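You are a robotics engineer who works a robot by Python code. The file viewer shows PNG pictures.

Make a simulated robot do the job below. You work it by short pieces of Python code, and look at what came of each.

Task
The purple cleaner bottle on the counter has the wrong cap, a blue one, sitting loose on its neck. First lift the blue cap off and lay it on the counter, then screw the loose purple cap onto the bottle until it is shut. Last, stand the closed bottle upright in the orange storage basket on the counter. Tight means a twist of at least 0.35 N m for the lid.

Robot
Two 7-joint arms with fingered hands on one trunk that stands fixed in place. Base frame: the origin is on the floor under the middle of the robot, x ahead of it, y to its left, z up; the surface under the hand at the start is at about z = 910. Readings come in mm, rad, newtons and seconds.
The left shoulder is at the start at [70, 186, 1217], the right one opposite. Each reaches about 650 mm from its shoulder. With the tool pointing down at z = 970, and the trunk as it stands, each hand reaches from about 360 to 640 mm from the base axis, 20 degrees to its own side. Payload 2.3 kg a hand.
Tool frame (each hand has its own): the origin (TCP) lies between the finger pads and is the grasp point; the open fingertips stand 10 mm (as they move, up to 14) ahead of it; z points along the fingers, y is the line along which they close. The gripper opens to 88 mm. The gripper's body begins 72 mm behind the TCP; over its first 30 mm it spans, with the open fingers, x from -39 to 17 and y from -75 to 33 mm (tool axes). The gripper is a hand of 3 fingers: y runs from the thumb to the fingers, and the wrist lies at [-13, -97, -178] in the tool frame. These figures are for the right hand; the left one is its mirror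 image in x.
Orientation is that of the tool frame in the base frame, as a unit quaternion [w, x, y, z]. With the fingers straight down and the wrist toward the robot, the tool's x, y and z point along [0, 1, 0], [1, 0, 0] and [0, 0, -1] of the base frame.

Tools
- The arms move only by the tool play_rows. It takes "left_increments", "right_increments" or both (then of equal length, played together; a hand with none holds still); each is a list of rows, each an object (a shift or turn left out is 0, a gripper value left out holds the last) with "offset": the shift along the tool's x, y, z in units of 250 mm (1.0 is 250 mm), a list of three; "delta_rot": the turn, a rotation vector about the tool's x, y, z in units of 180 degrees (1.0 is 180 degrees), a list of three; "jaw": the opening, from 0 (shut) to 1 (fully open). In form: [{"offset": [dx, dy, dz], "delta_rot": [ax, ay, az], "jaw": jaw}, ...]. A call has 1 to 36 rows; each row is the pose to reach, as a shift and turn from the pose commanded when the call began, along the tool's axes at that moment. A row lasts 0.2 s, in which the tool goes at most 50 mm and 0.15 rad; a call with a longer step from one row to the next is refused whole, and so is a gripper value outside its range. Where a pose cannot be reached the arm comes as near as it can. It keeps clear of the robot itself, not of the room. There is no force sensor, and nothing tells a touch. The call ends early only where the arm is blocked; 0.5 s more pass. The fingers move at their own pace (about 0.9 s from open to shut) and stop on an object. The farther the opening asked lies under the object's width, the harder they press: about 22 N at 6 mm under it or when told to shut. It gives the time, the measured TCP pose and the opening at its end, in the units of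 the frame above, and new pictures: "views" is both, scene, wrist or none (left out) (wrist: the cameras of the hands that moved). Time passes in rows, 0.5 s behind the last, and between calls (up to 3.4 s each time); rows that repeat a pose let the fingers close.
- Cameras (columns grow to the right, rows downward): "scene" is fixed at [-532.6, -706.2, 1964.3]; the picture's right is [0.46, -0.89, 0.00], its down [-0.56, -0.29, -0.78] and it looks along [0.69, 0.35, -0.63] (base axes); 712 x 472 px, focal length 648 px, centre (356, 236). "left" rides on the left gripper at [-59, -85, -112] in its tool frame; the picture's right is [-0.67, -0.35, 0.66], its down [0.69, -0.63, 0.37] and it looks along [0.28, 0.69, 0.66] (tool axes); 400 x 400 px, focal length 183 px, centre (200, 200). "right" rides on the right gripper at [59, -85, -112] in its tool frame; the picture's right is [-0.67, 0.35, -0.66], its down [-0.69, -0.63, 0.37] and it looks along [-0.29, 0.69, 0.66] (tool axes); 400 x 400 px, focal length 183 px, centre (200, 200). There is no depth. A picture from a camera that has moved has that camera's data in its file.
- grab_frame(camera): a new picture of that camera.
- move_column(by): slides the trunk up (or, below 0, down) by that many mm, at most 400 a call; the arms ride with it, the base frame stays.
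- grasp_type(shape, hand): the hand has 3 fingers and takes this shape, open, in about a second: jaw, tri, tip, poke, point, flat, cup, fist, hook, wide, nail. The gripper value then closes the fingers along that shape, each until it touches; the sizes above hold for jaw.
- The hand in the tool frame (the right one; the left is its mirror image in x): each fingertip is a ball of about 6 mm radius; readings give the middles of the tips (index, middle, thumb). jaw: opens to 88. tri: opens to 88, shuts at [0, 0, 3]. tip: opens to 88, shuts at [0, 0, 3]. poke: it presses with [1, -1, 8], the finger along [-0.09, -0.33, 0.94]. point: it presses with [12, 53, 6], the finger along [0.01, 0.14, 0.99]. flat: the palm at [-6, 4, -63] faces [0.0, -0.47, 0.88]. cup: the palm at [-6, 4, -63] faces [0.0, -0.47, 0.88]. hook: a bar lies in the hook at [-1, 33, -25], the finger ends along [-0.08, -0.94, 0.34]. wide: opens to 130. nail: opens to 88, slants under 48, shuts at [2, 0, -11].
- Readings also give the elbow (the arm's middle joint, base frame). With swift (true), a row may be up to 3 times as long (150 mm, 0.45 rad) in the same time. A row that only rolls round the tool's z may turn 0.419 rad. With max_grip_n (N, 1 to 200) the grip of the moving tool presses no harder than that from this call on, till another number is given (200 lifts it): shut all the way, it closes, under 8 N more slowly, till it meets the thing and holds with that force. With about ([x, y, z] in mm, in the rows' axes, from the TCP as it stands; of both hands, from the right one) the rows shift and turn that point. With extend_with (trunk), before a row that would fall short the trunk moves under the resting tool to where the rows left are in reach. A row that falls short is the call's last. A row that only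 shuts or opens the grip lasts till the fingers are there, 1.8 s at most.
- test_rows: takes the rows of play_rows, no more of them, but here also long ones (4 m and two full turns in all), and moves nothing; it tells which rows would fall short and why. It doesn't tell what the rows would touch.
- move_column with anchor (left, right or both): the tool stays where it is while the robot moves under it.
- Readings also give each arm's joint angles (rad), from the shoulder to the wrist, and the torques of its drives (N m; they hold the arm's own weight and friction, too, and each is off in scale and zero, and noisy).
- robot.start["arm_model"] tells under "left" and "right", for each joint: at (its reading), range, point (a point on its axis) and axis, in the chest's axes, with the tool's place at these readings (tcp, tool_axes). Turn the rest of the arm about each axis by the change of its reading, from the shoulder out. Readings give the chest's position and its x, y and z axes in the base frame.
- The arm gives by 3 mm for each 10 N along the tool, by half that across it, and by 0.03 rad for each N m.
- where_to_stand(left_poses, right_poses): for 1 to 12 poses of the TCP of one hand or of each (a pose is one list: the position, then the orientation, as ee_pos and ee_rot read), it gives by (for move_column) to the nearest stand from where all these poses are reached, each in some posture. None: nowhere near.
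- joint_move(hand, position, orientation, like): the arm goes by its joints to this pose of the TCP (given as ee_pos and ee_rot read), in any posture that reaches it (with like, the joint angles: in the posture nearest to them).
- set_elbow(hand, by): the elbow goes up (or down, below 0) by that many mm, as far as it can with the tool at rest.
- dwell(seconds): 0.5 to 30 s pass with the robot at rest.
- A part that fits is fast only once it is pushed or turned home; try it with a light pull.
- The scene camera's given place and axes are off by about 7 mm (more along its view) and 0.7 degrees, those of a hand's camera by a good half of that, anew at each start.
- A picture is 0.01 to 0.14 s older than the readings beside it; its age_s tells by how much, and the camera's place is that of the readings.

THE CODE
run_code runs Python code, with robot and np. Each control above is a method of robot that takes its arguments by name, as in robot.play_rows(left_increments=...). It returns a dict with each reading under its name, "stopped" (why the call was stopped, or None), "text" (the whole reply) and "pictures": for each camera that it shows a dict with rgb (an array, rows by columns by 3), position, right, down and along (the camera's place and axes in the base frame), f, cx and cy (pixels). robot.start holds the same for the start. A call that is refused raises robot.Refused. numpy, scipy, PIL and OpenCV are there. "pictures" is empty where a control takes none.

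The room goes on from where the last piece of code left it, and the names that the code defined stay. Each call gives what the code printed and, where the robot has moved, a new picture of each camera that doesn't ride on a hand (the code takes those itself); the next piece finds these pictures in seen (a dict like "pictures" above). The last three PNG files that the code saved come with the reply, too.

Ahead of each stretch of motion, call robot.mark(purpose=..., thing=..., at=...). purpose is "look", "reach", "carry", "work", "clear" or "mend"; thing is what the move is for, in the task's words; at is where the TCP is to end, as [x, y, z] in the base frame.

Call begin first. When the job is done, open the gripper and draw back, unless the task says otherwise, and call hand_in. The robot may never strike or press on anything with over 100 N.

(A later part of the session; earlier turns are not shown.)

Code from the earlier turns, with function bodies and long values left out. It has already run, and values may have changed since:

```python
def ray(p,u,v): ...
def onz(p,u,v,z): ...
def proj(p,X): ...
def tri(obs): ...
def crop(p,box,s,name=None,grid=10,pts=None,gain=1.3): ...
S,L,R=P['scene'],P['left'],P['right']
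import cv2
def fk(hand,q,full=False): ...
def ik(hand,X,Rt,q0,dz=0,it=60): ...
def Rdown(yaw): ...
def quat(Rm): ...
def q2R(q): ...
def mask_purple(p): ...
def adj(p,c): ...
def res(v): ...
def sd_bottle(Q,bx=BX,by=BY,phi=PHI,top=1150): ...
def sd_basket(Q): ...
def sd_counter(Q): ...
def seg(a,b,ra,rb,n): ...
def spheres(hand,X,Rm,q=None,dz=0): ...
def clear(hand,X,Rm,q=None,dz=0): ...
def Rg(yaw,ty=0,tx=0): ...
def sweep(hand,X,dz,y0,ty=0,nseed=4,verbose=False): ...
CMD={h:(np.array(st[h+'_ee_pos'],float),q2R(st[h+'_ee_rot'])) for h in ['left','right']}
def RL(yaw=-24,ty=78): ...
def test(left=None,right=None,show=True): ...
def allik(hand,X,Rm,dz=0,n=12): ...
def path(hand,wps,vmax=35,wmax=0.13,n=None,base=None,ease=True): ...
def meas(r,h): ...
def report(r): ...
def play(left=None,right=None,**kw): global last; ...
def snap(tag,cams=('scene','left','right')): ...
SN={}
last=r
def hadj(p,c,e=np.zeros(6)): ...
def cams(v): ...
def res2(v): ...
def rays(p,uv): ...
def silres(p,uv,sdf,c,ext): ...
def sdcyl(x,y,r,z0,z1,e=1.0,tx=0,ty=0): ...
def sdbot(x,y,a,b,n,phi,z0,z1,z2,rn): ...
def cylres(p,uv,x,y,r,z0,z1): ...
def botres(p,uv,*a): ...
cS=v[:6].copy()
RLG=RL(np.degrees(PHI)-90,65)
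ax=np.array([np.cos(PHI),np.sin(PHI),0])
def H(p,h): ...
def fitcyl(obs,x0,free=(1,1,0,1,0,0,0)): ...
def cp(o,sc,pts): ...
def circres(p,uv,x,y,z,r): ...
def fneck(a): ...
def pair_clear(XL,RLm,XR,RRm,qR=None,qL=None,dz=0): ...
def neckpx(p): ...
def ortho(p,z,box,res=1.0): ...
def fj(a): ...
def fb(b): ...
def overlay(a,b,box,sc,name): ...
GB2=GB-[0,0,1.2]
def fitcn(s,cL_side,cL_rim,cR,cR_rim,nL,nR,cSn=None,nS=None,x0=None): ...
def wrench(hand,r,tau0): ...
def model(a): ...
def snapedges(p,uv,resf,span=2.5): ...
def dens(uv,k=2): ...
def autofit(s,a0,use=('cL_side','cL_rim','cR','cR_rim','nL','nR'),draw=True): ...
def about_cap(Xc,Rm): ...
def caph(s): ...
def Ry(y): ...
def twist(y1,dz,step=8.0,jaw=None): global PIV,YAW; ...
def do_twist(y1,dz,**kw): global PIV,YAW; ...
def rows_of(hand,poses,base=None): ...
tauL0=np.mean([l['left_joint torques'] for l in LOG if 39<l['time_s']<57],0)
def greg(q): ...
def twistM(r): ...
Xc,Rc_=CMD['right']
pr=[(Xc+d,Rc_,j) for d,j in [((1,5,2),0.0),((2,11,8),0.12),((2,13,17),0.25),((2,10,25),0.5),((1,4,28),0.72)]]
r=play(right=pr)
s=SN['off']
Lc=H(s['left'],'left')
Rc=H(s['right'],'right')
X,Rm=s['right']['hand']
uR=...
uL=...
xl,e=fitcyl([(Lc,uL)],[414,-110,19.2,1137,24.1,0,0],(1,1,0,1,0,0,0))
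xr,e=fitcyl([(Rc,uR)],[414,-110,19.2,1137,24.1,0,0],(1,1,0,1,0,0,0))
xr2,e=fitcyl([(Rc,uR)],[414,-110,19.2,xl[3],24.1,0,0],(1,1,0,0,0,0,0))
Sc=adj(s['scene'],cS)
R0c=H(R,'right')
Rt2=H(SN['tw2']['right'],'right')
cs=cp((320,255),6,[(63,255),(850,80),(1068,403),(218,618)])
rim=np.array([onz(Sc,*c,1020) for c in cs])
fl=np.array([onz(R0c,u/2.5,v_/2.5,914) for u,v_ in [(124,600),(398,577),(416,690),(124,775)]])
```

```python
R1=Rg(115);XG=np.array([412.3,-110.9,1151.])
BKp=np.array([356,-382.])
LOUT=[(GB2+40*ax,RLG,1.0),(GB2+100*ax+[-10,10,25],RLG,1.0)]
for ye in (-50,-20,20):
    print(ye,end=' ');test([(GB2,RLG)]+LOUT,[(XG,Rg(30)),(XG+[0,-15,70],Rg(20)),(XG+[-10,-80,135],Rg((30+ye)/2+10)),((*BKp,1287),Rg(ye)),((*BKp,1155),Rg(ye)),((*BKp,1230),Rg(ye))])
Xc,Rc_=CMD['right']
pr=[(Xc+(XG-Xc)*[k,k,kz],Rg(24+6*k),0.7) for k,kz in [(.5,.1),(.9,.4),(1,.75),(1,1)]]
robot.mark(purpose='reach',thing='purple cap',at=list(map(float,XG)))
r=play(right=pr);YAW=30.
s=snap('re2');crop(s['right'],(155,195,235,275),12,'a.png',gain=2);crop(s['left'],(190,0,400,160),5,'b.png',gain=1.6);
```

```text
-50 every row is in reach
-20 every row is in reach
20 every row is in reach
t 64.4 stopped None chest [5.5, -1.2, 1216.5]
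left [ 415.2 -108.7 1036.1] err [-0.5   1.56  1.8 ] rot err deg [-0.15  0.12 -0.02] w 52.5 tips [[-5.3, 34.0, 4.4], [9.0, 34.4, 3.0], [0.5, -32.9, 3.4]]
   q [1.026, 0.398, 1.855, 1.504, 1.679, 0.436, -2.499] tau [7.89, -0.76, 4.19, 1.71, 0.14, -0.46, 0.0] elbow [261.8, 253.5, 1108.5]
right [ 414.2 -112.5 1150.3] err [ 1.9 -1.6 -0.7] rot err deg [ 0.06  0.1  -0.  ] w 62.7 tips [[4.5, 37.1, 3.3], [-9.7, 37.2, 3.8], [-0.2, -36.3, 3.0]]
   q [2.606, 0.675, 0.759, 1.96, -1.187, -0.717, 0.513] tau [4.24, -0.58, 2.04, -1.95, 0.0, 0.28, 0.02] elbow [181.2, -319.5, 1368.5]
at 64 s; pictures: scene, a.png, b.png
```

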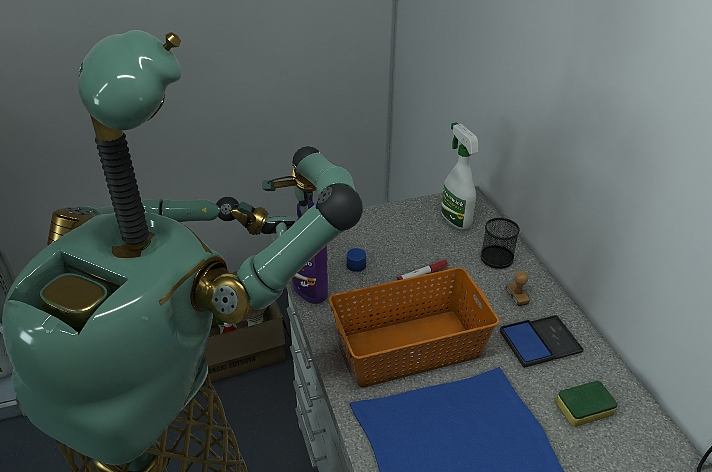

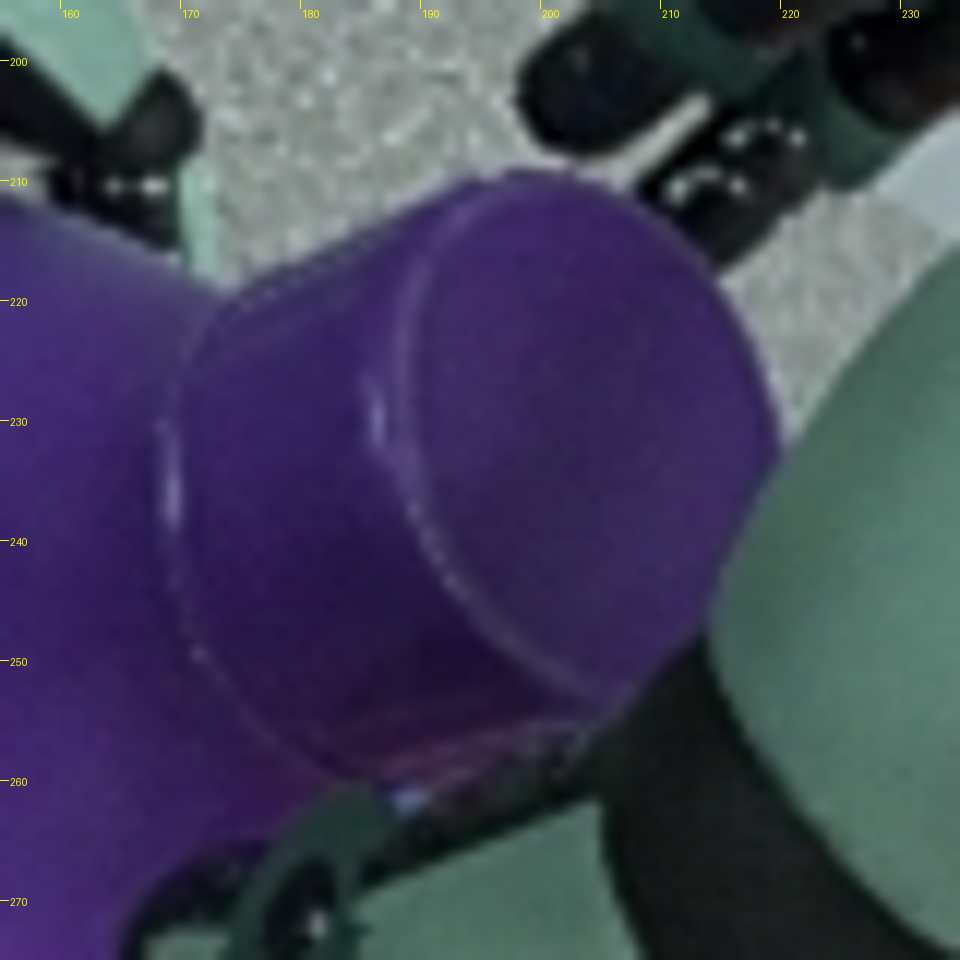

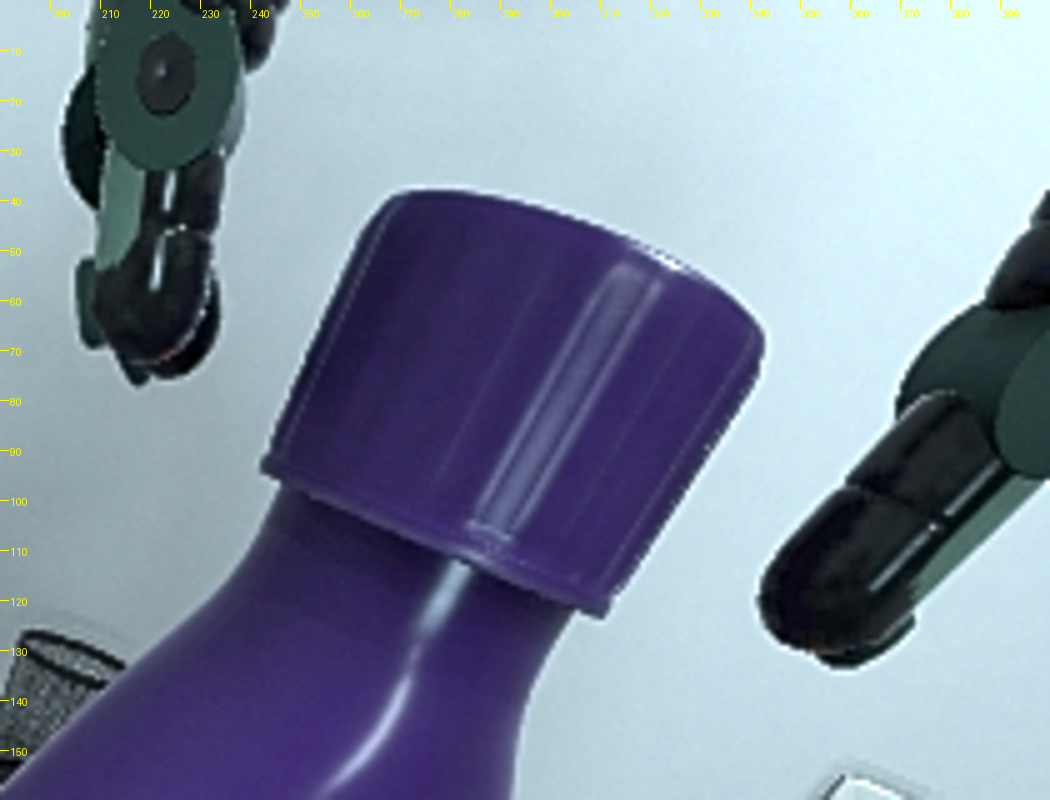

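```python
tau_b=np.array(last['right_joint torques'])
capT=np.array([-1.8,1.0,13.]);PIV=XG+Rg(30)@capT
robot.mark(purpose='work',thing='purple cap',at=list(map(float,XG)))
r=play(right=[(XG,Rg(30),j) for j in (0.52,0.42,0.0)]);s0=snap('g3')
r=do_twist(21,0,step=4)
print(*twistM(r),'vs base',wrench('right',r,tau_b),'left',wrench('left',r,tauL0))
s=snap('t3');crop(s['right'],(155,195,235,275),12,'a.png',gain=2);crop(s['left'],(220,10,370,150),8,'b.png',gain=1.6);crop(s0['left'],(220,10,370,150),8,'c.png',gain=1.6);
```

```text
t 66.1 stopped None chest [5.5, -1.3, 1216.5]
left [ 414.6 -108.7 1034.6] err [-1.1   1.56  0.3 ] rot err deg [-0.15  0.12 -0.02] w 52.5 tips [[-5.3, 34.0, 4.4], [9.0, 34.4, 3.0], [0.5, -32.9, 3.4]]
   q [1.026, 0.398, 1.855, 1.504, 1.679, 0.436, -2.498] tau [7.92, -0.49, 4.45, 1.67, 0.2, -0.32, -0.05] elbow [261.8, 253.5, 1108.5]
right [ 413.9 -112.8 1150.2] err [ 1.6 -1.9 -0.8] rot err deg [ 0.06  0.1  -0.  ] w 34.9 tips [[4.8, 23.1, 2.8], [-9.0, 22.7, 3.8], [-0.3, -22.5, 2.3]]
   q [2.606, 0.675, 0.759, 1.962, -1.187, -0.717, 0.513] tau [5.08, -0.53, 2.26, -1.76, -0.19, 0.59, 0.08] elbow [181.5, -316.4, 1372.4]
t 67.3 stopped None chest [4.9, -0.4, 1217.3]
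left [ 414.4 -108.8 1034.6] err [-1.3   1.46  0.3 ] rot err deg [-0.06  0.22 -0.29] w 51.9 tips [[-5.3, 34.0, 4.4], [9.0, 34.4, 3.0], [0.7, -32.2, 2.6]]
   q [1.021, 0.394, 1.859, 1.497, 1.689, 0.442, -2.513] tau [7.84, -0.35, 3.96, 1.85, 0.15, -0.33, 0.0] elbow [261.0, 255.2, 1107.8]
right [ 413.4 -113.2 1150.9] err [ 0.91 -2.56 -0.1 ] rot err deg [0.   0.   0.44] w 30.7 tips [[7.2, 22.3, 2.2], [-9.0, 22.7, 3.8], [-2.8, -21.7, 2.1]]
   q [2.655, 0.609, 0.717, 2.004, -1.283, -0.714, 0.78] tau [4.57, -1.2, 1.48, -2.37, -0.25, 0.27, 0.2] elbow [175.7, -303.7, 1381.0]
[-2.73 -0.42  0.47] [ 0.11 -0.23  0.19] vs base [-2.02 -1.32  1.38  0.24  0.23  0.42] left [ 2.12 -1.01 -0.11 -0.03  0.05 -0.28]
at 67 s; pictures: scene, a.png, b.png, c.png
```

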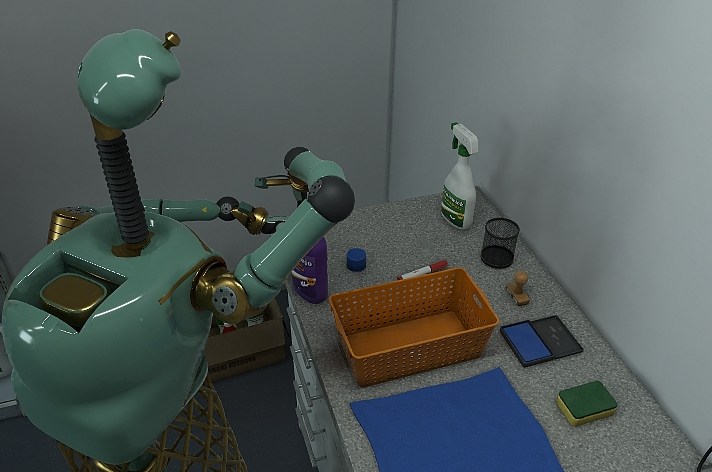

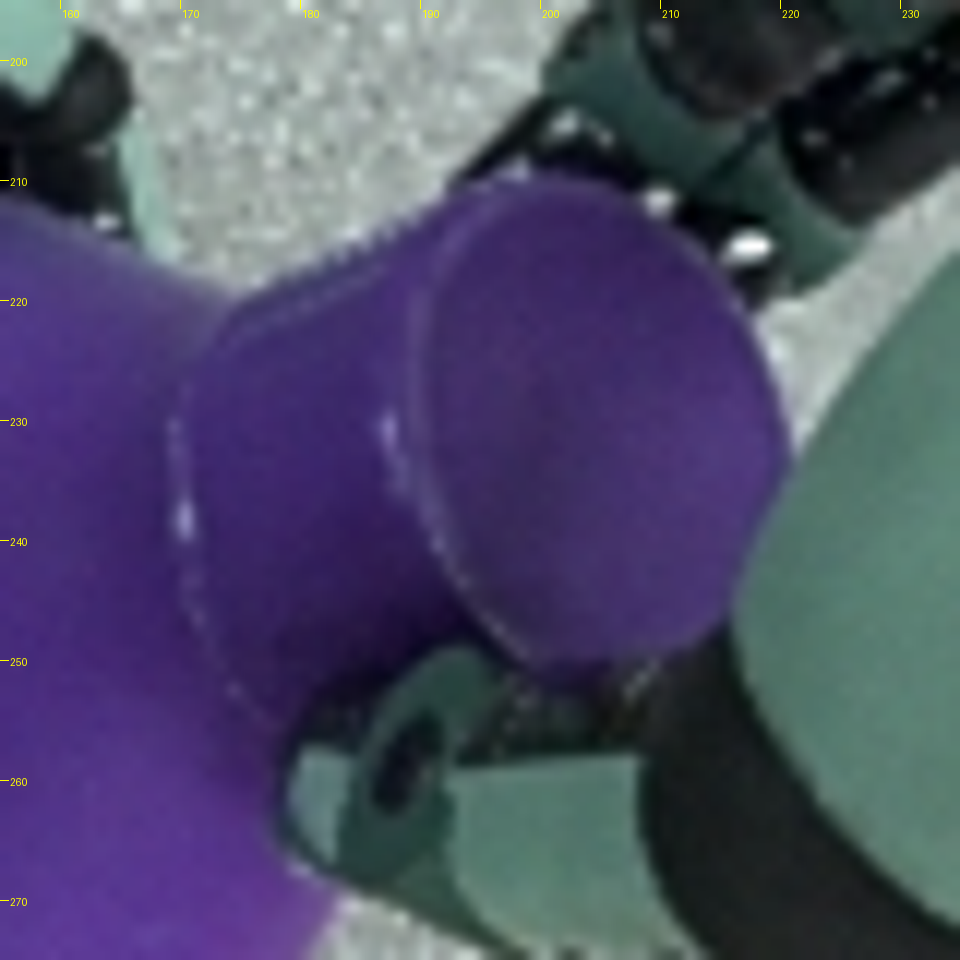

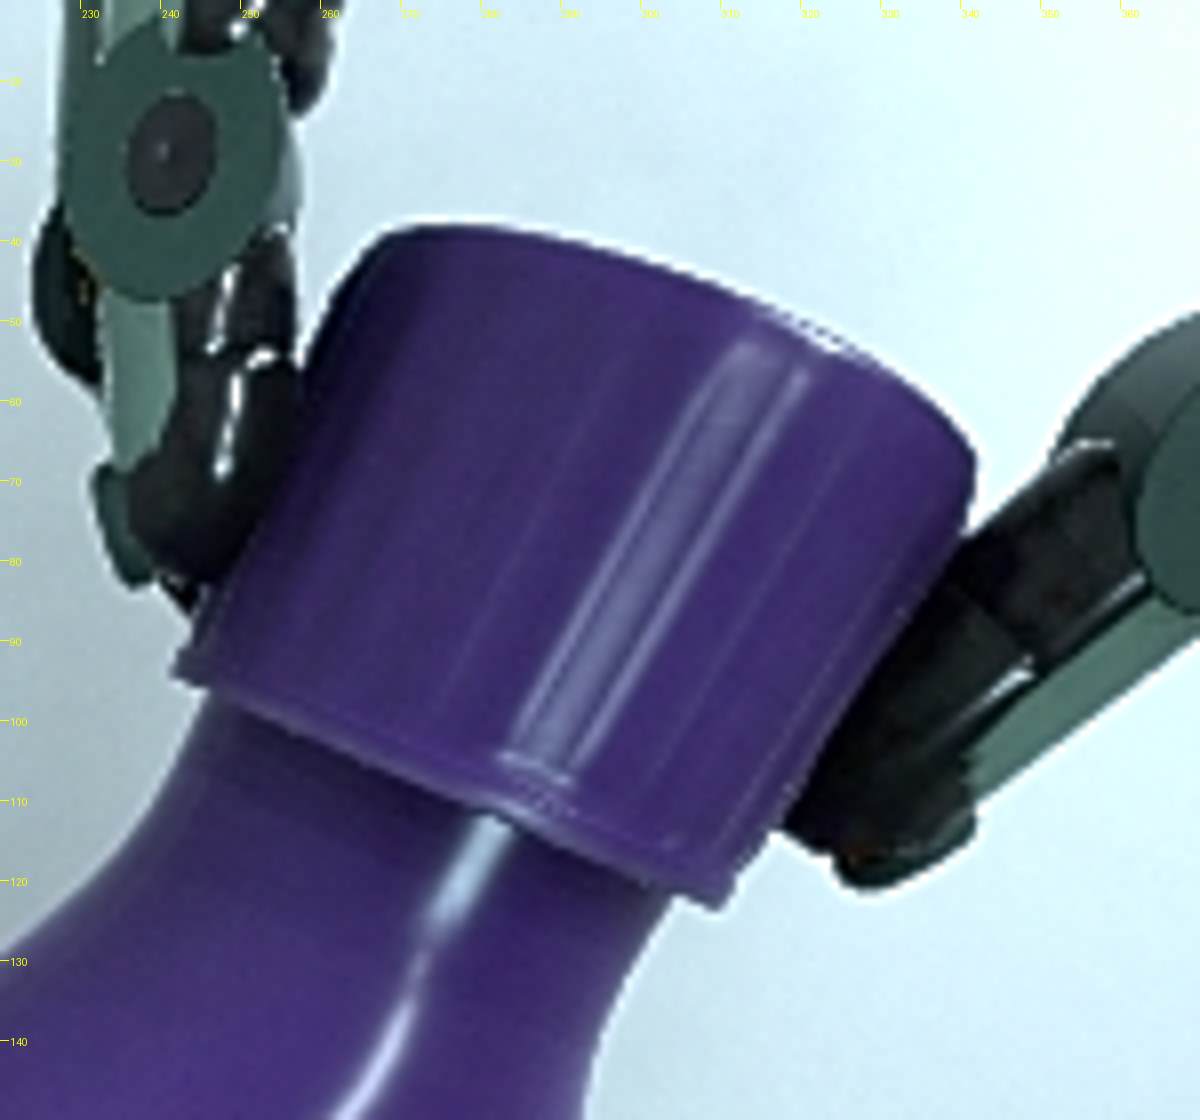

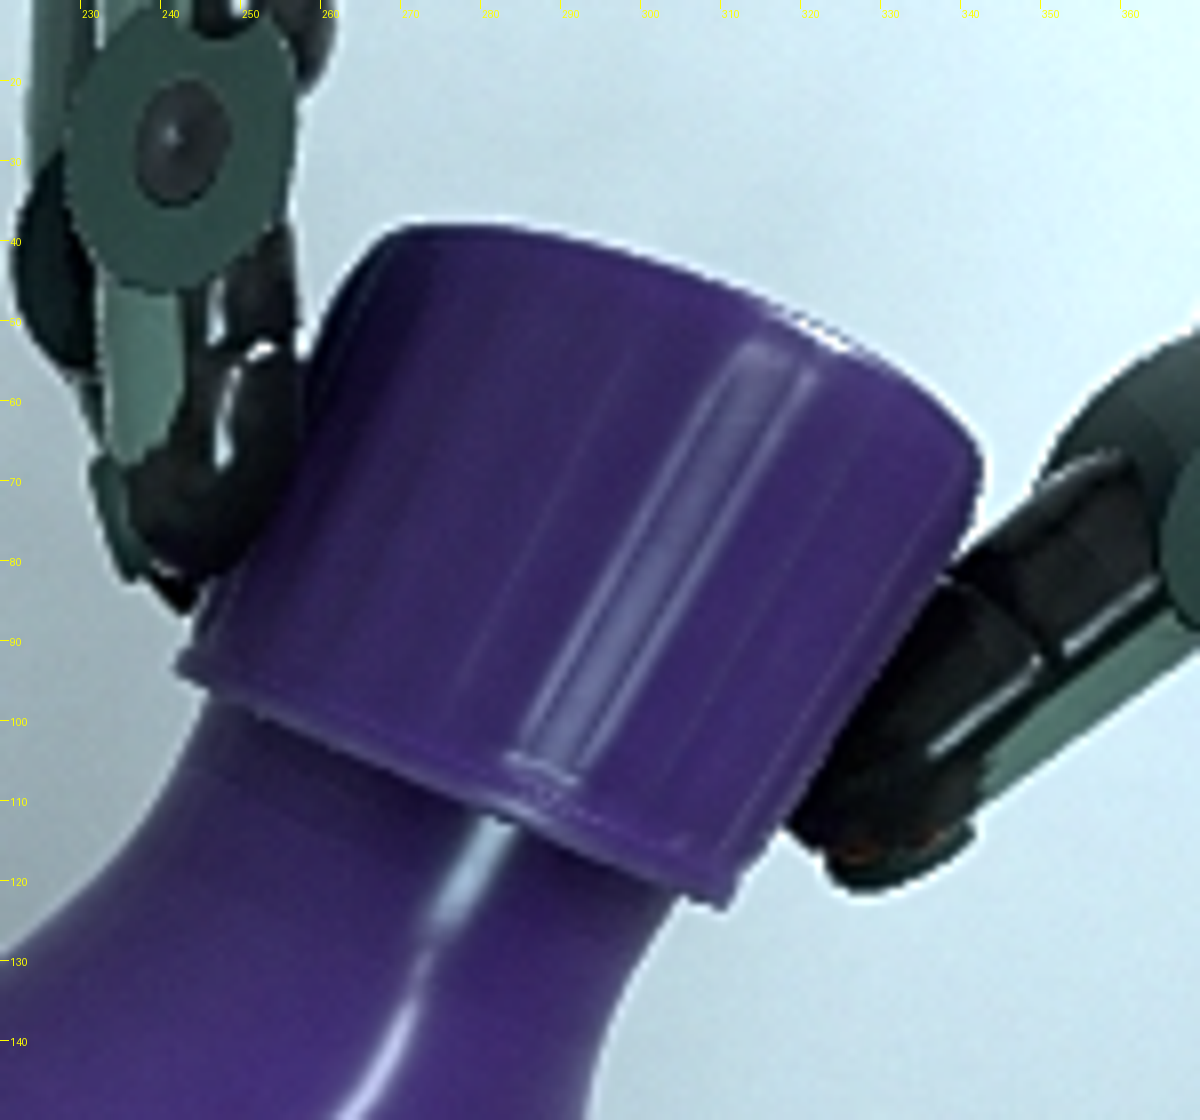

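```python
r=do_twist(13,0,step=4)
print(*twistM(r),'vs base',wrench('right',r,tau_b),'left',wrench('left',r,tauL0))
s=snap('t4');crop(s['right'],(155,195,235,275),12,'a.png',gain=2);crop(s['left'],(220,10,370,150),8,'b.png',gain=1.6);
overlay(SN['g3']['left']['rgb'],s['left']['rgb'],(100,0,400,350),3,'c.png')
```

```text
t 68.4 stopped None chest [4.6, -0.6, 1217.3]
left [ 413.5 -109.  1036.1] err [-2.2   1.26  1.8 ] rot err deg [ 0.06  0.34 -0.69] w 52.1 tips [[-5.5, 35.1, 4.1], [9.5, 35.4, 3.4], [1.4, -31.9, 2.3]]
   q [1.021, 0.391, 1.864, 1.489, 1.702, 0.454, -2.527] tau [7.19, -0.68, 3.88, 1.8, 0.14, -0.19, -0.02] elbow [261.0, 255.2, 1107.8]
right [ 413.9 -113.3 1150.8] err [ 1.21 -2.87 -0.2 ] rot err deg [-0.07 -0.09  0.49] w 30.7 tips [[7.2, 22.3, 2.2], [-9.0, 22.7, 3.8], [-2.8, -21.7, 2.1]]
   q [2.702, 0.525, 0.672, 2.021, -1.321, -0.712, 0.991] tau [4.19, -0.7, 1.03, -3.1, -0.4, -0.23, 0.29] elbow [171.4, -288.3, 1397.8]
[-4.31  0.32 -0.16] [ 0.33 -0.46  0.47] vs base [-3.93  0.56  0.96  0.31  0.01  0.59] left [ 1.75 -0.19  0.91  0.03  0.01 -0.12]
at 68 s; pictures: scene, a.png, b.png, c.png
```

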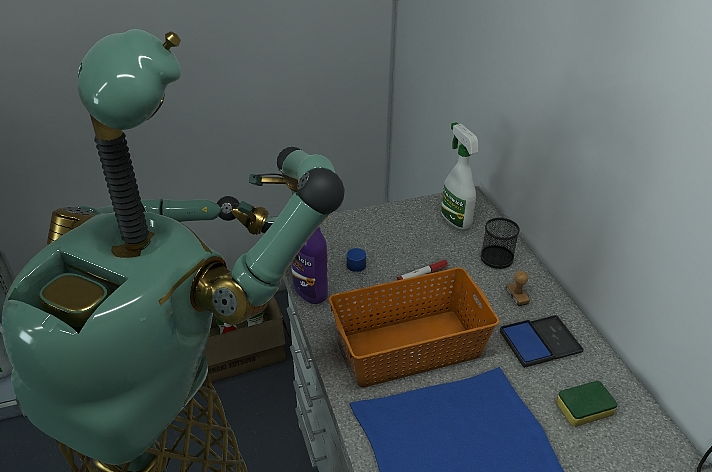

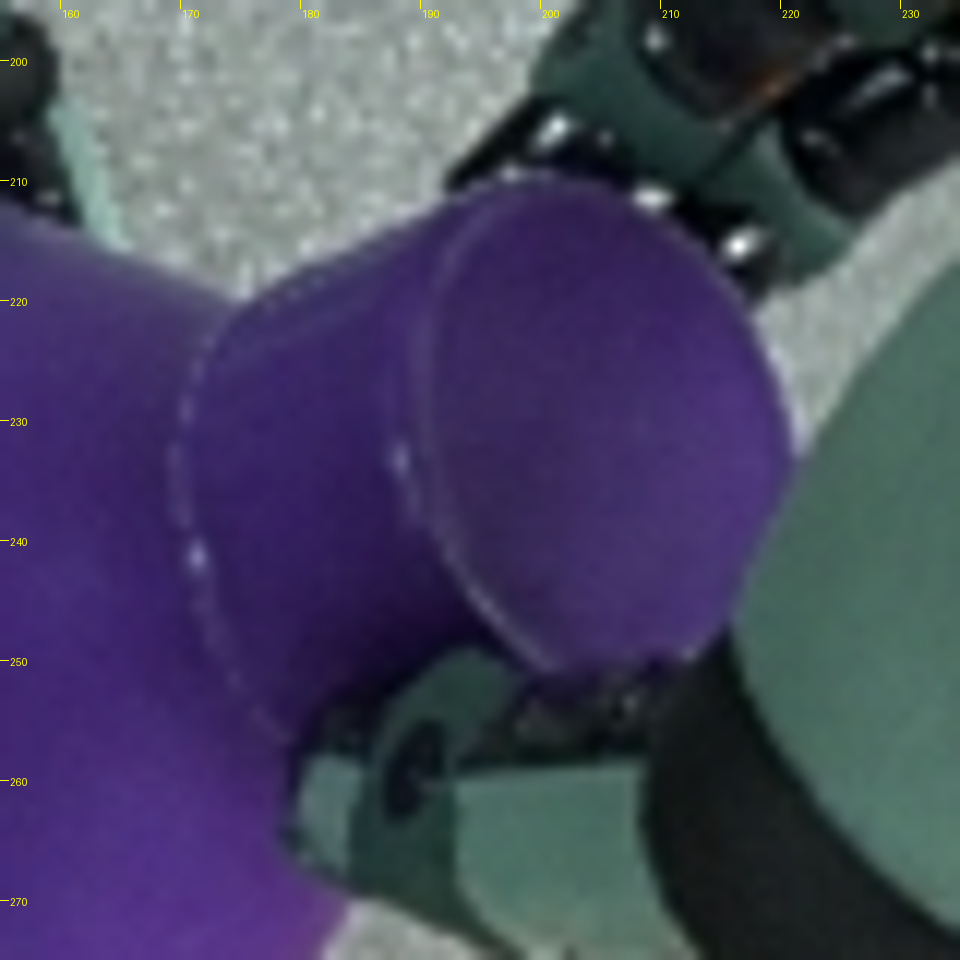

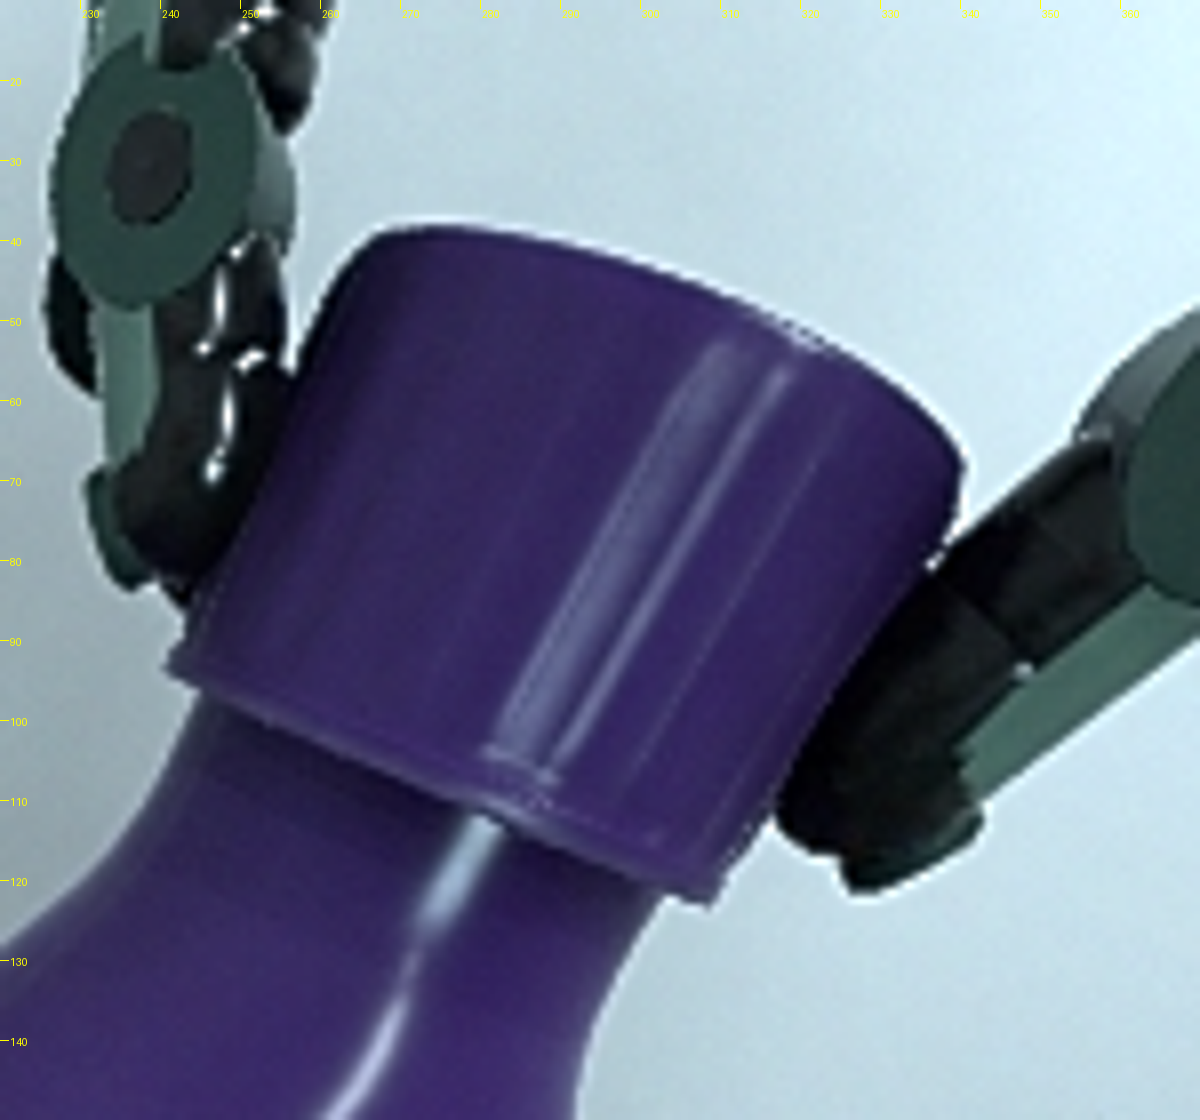

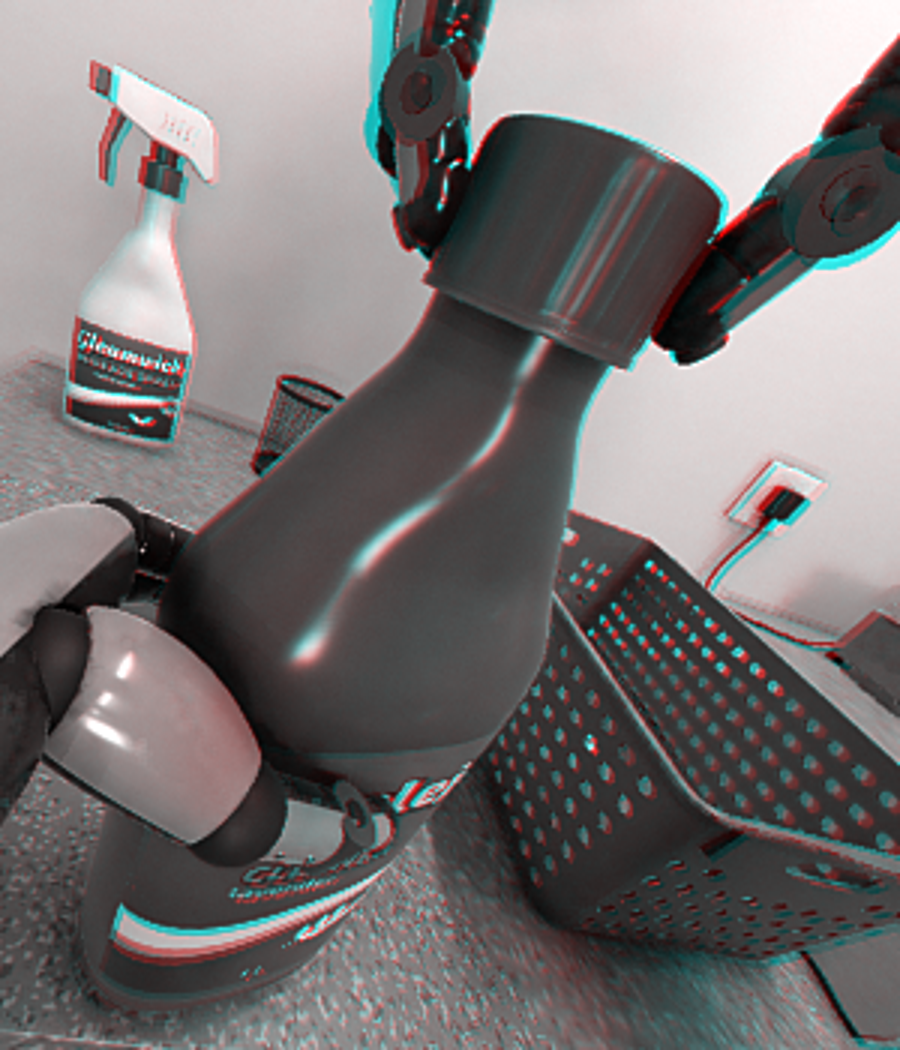

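```python
PIV=PIV+[-0.5,0,0]
r=do_twist(8,0,step=3)
print(*twistM(r),'vs base',wrench('right',r,tau_b),'left',wrench('left',r,tauL0))
s=snap('t5');crop(s['right'],(155,195,235,275),12,'a.png',gain=2);crop(s['left'],(220,10,370,150),8,'b.png',gain=1.6);
def bgshift(a,b,box=(115,15,180,110)):
    f=lambda p:p['rgb'][box[1]:box[3],box[0]:box[2]].astype(np.float32).mean(2)
    A,B=f(a),f(b);w=np.eye(2,3,dtype=np.float32)
    _,w=cv2.findTransformECC(A,B,w,cv2.MOTION_TRANSLATION);return w[:,2]
for k in ['tw_45','t31','t3','t4','t5']: print(k,bgshift(SN['g3']['left'],SN[k]['left']))
```

```text
t 69.3 stopped None chest [5.2, -0.1, 1217.3]
left [ 413.4 -108.7 1036.1] err [-2.3   1.56  1.8 ] rot err deg [-0.05  0.38 -0.8 ] w 52.4 tips [[-5.5, 35.1, 4.1], [9.5, 35.4, 3.4], [1.4, -31.9, 2.3]]
   q [1.021, 0.391, 1.866, 1.491, 1.702, 0.454, -2.531] tau [7.56, -0.27, 4.18, 2.12, 0.13, -0.49, 0.0] elbow [261.0, 255.2, 1107.8]
right [ 413.5 -109.8 1151.3] err [1.17 0.52 0.3 ] rot err deg [0.   0.   0.92] w 30.6 tips [[7.2, 21.0, 2.7], [-9.0, 22.7, 3.8], [-2.1, -21.4, 2.3]]
   q [2.726, 0.476, 0.654, 2.03, -1.328, -0.721, 1.103] tau [4.81, -0.3, 0.6, -2.19, -0.19, -0.31, 0.41] elbow [172.2, -278.4, 1401.0]
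[0.21 1.82 0.11] [-0.04  0.18  0.49] vs base [ 0.36  2.79  1.32 -0.14  0.62  0.57] left [ 4.06 -1.65 -0.44  0.04  0.24 -0.76]
tw_45 [-1.45 -1.06]
t31 [-3.27 -1.91]
t3 [-0.7  -0.52]
t4 [-2.1  -1.96]
t5 [-2.43 -1.84]
at 69 s; pictures: scene, a.png, b.png
```

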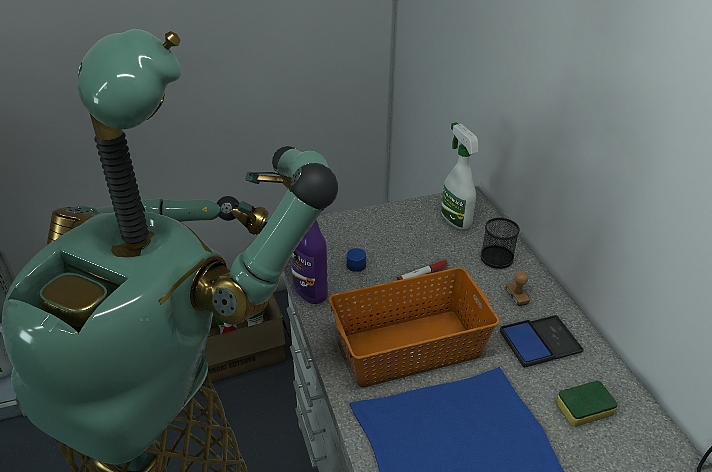

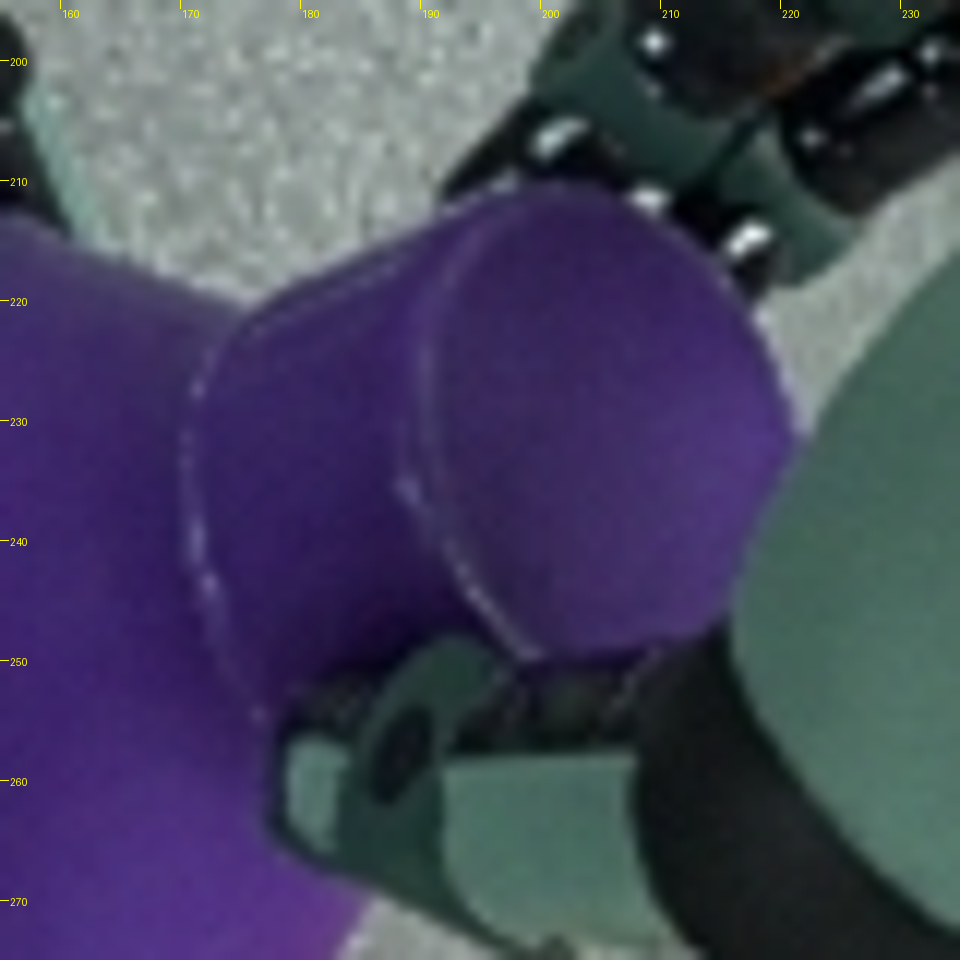

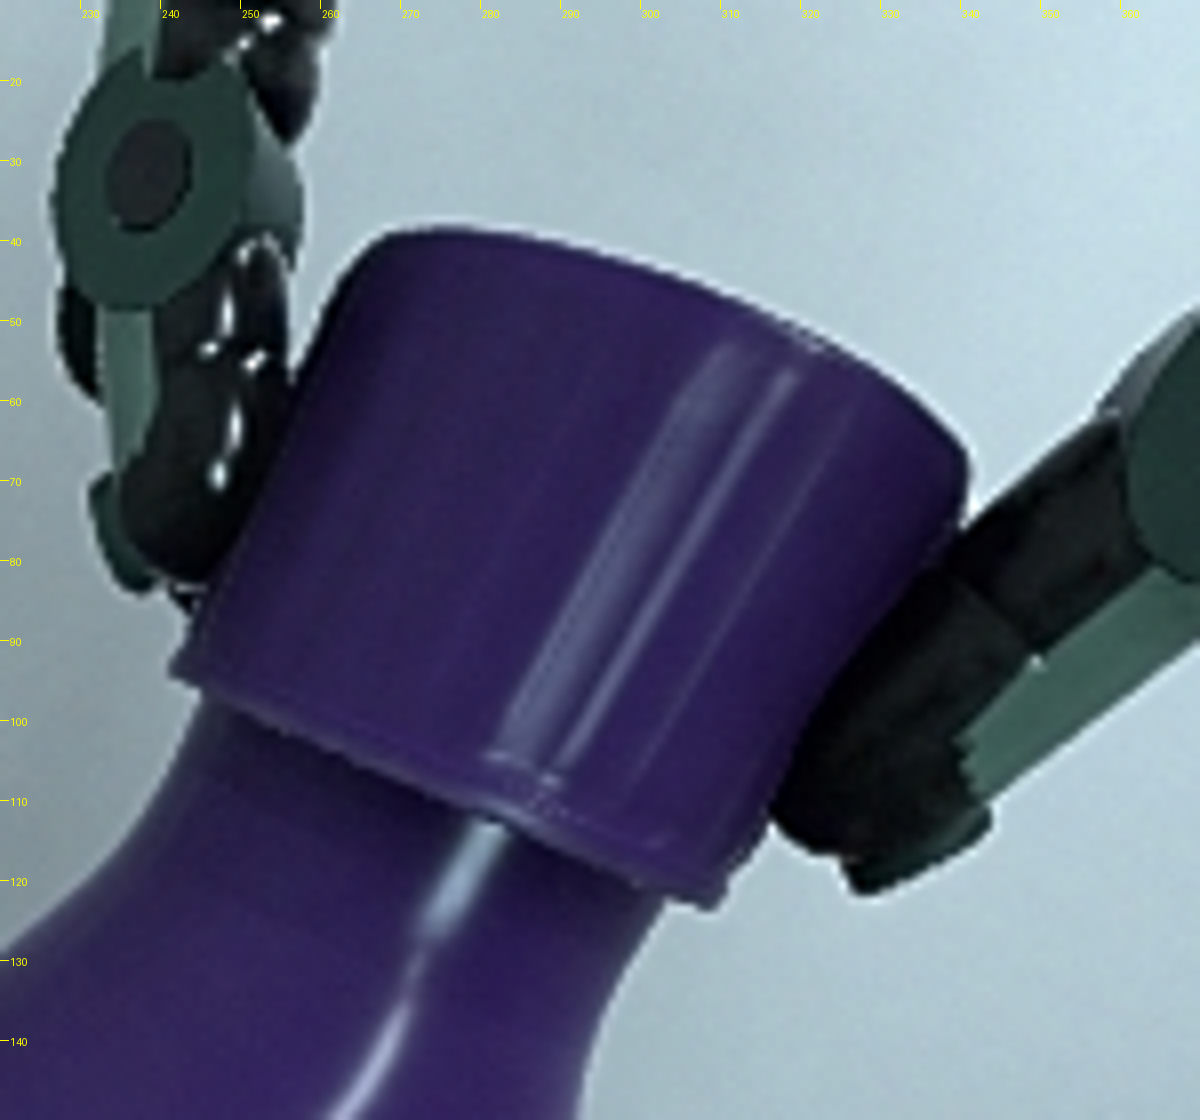

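```python
Xc,Rc_=CMD['right']
LO=GB2+95*ax+[-10,8,18]
pl=[(GB2,RLG,j) for j in (0.6,0.75,1.0)]+[(p[0],p[1],1.0) for p in path('left',[(GB2+45*ax+[0,0,4],RLG),(LO,RLG)],vmax=22)]
robot.mark(purpose='clear',thing='purple cleaner bottle',at=list(map(float,LO)))
t=test(left=pl)
if 'every row' in t:
    r=play(left=pl);s0=snap('lfree');print(*twistM(r))
    robot.mark(purpose='carry',thing='purple cleaner bottle',at=list(map(float,Xc+[0,0,18])))
    r=play(right=[(Xc+[0,0,z],Rc_) for z in (2,6,12,18)]);print(*twistM(r))
    s=snap('hang');crop(s['left'],(0,0,400,400),3,'a.png',grid=20);crop(s['right'],(155,195,235,275),12,'b.png',gain=2);crop(s0['right'],(155,195,235,275),12,'c.png',gain=2)
```

```text
every row is in reach
t 72.5 stopped None chest [5.3, 1.3, 1218.0]
left [ 441.   -12.9 1053.5] err [-2.64  2.27  1.2 ] rot err deg [-0.07  0.17 -0.07] w 85.2 tips [[-5.2, 48.8, 2.7], [9.3, 50.7, 2.8], [0.4, -51.2, 0.9]]
   q [0.958, 0.604, 2.096, 1.461, 1.988, 0.709, -2.852] tau [8.51, -0.3, 4.11, 1.45, 0.29, -0.23, -0.01] elbow [237.0, 298.1, 1112.8]
right [ 412.2 -110.5 1151.1] err [-0.13 -0.18  0.1 ] rot err deg [-0.01  0.16  0.11] w 32.5 tips [[4.1, 21.9, 3.2], [-9.0, 22.7, 3.8], [1.3, -21.7, 2.7]]
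   q [2.728, 0.471, 0.651, 2.03, -1.328, -0.723, 1.117] tau [4.23, -0.88, 1.56, -2.23, -0.31, 0.27, 0.05] elbow [170.7, -274.3, 1402.0]
[-2.31 -1.23  0.56] [ 0.21 -0.2   0.07]
t 74.0 stopped None chest [7.9, -0.6, 1218.4]
left [ 440.3  -13.6 1050.9] err [-3.34  1.57 -1.4 ] rot err deg [-0.07  0.17 -0.07] w 85.2 tips [[-5.2, 48.8, 2.7], [9.3, 50.7, 2.8], [0.4, -51.2, 0.9]]
   q [0.958, 0.609, 2.093, 1.475, 1.984, 0.702, -2.845] tau [8.23, -0.1, 4.51, 1.59, 0.31, -0.23, -0.01] elbow [236.7, 298.6, 1115.1]
right [ 412.8 -111.2 1169.9] err [ 0.47 -0.88  0.9 ] rot err deg [0.15 0.17 0.11] w 29.4 tips [[6.1, 21.3, 2.4], [-9.0, 22.7, 3.8], [-1.4, -21.7, 2.5]]
   q [2.759, 0.487, 0.686, 1.991, -1.244, -0.784, 1.037] tau [6.98, -0.38, 3.37, -4.21, -0.58, 0.72, 0.09] elbow [164.4, -281.1, 1405.9]
[-1.12 -1.44 -9.08] [ 0.24 -0.38  0.06]
at 74 s; pictures: scene, a.png, b.png, c.png
```

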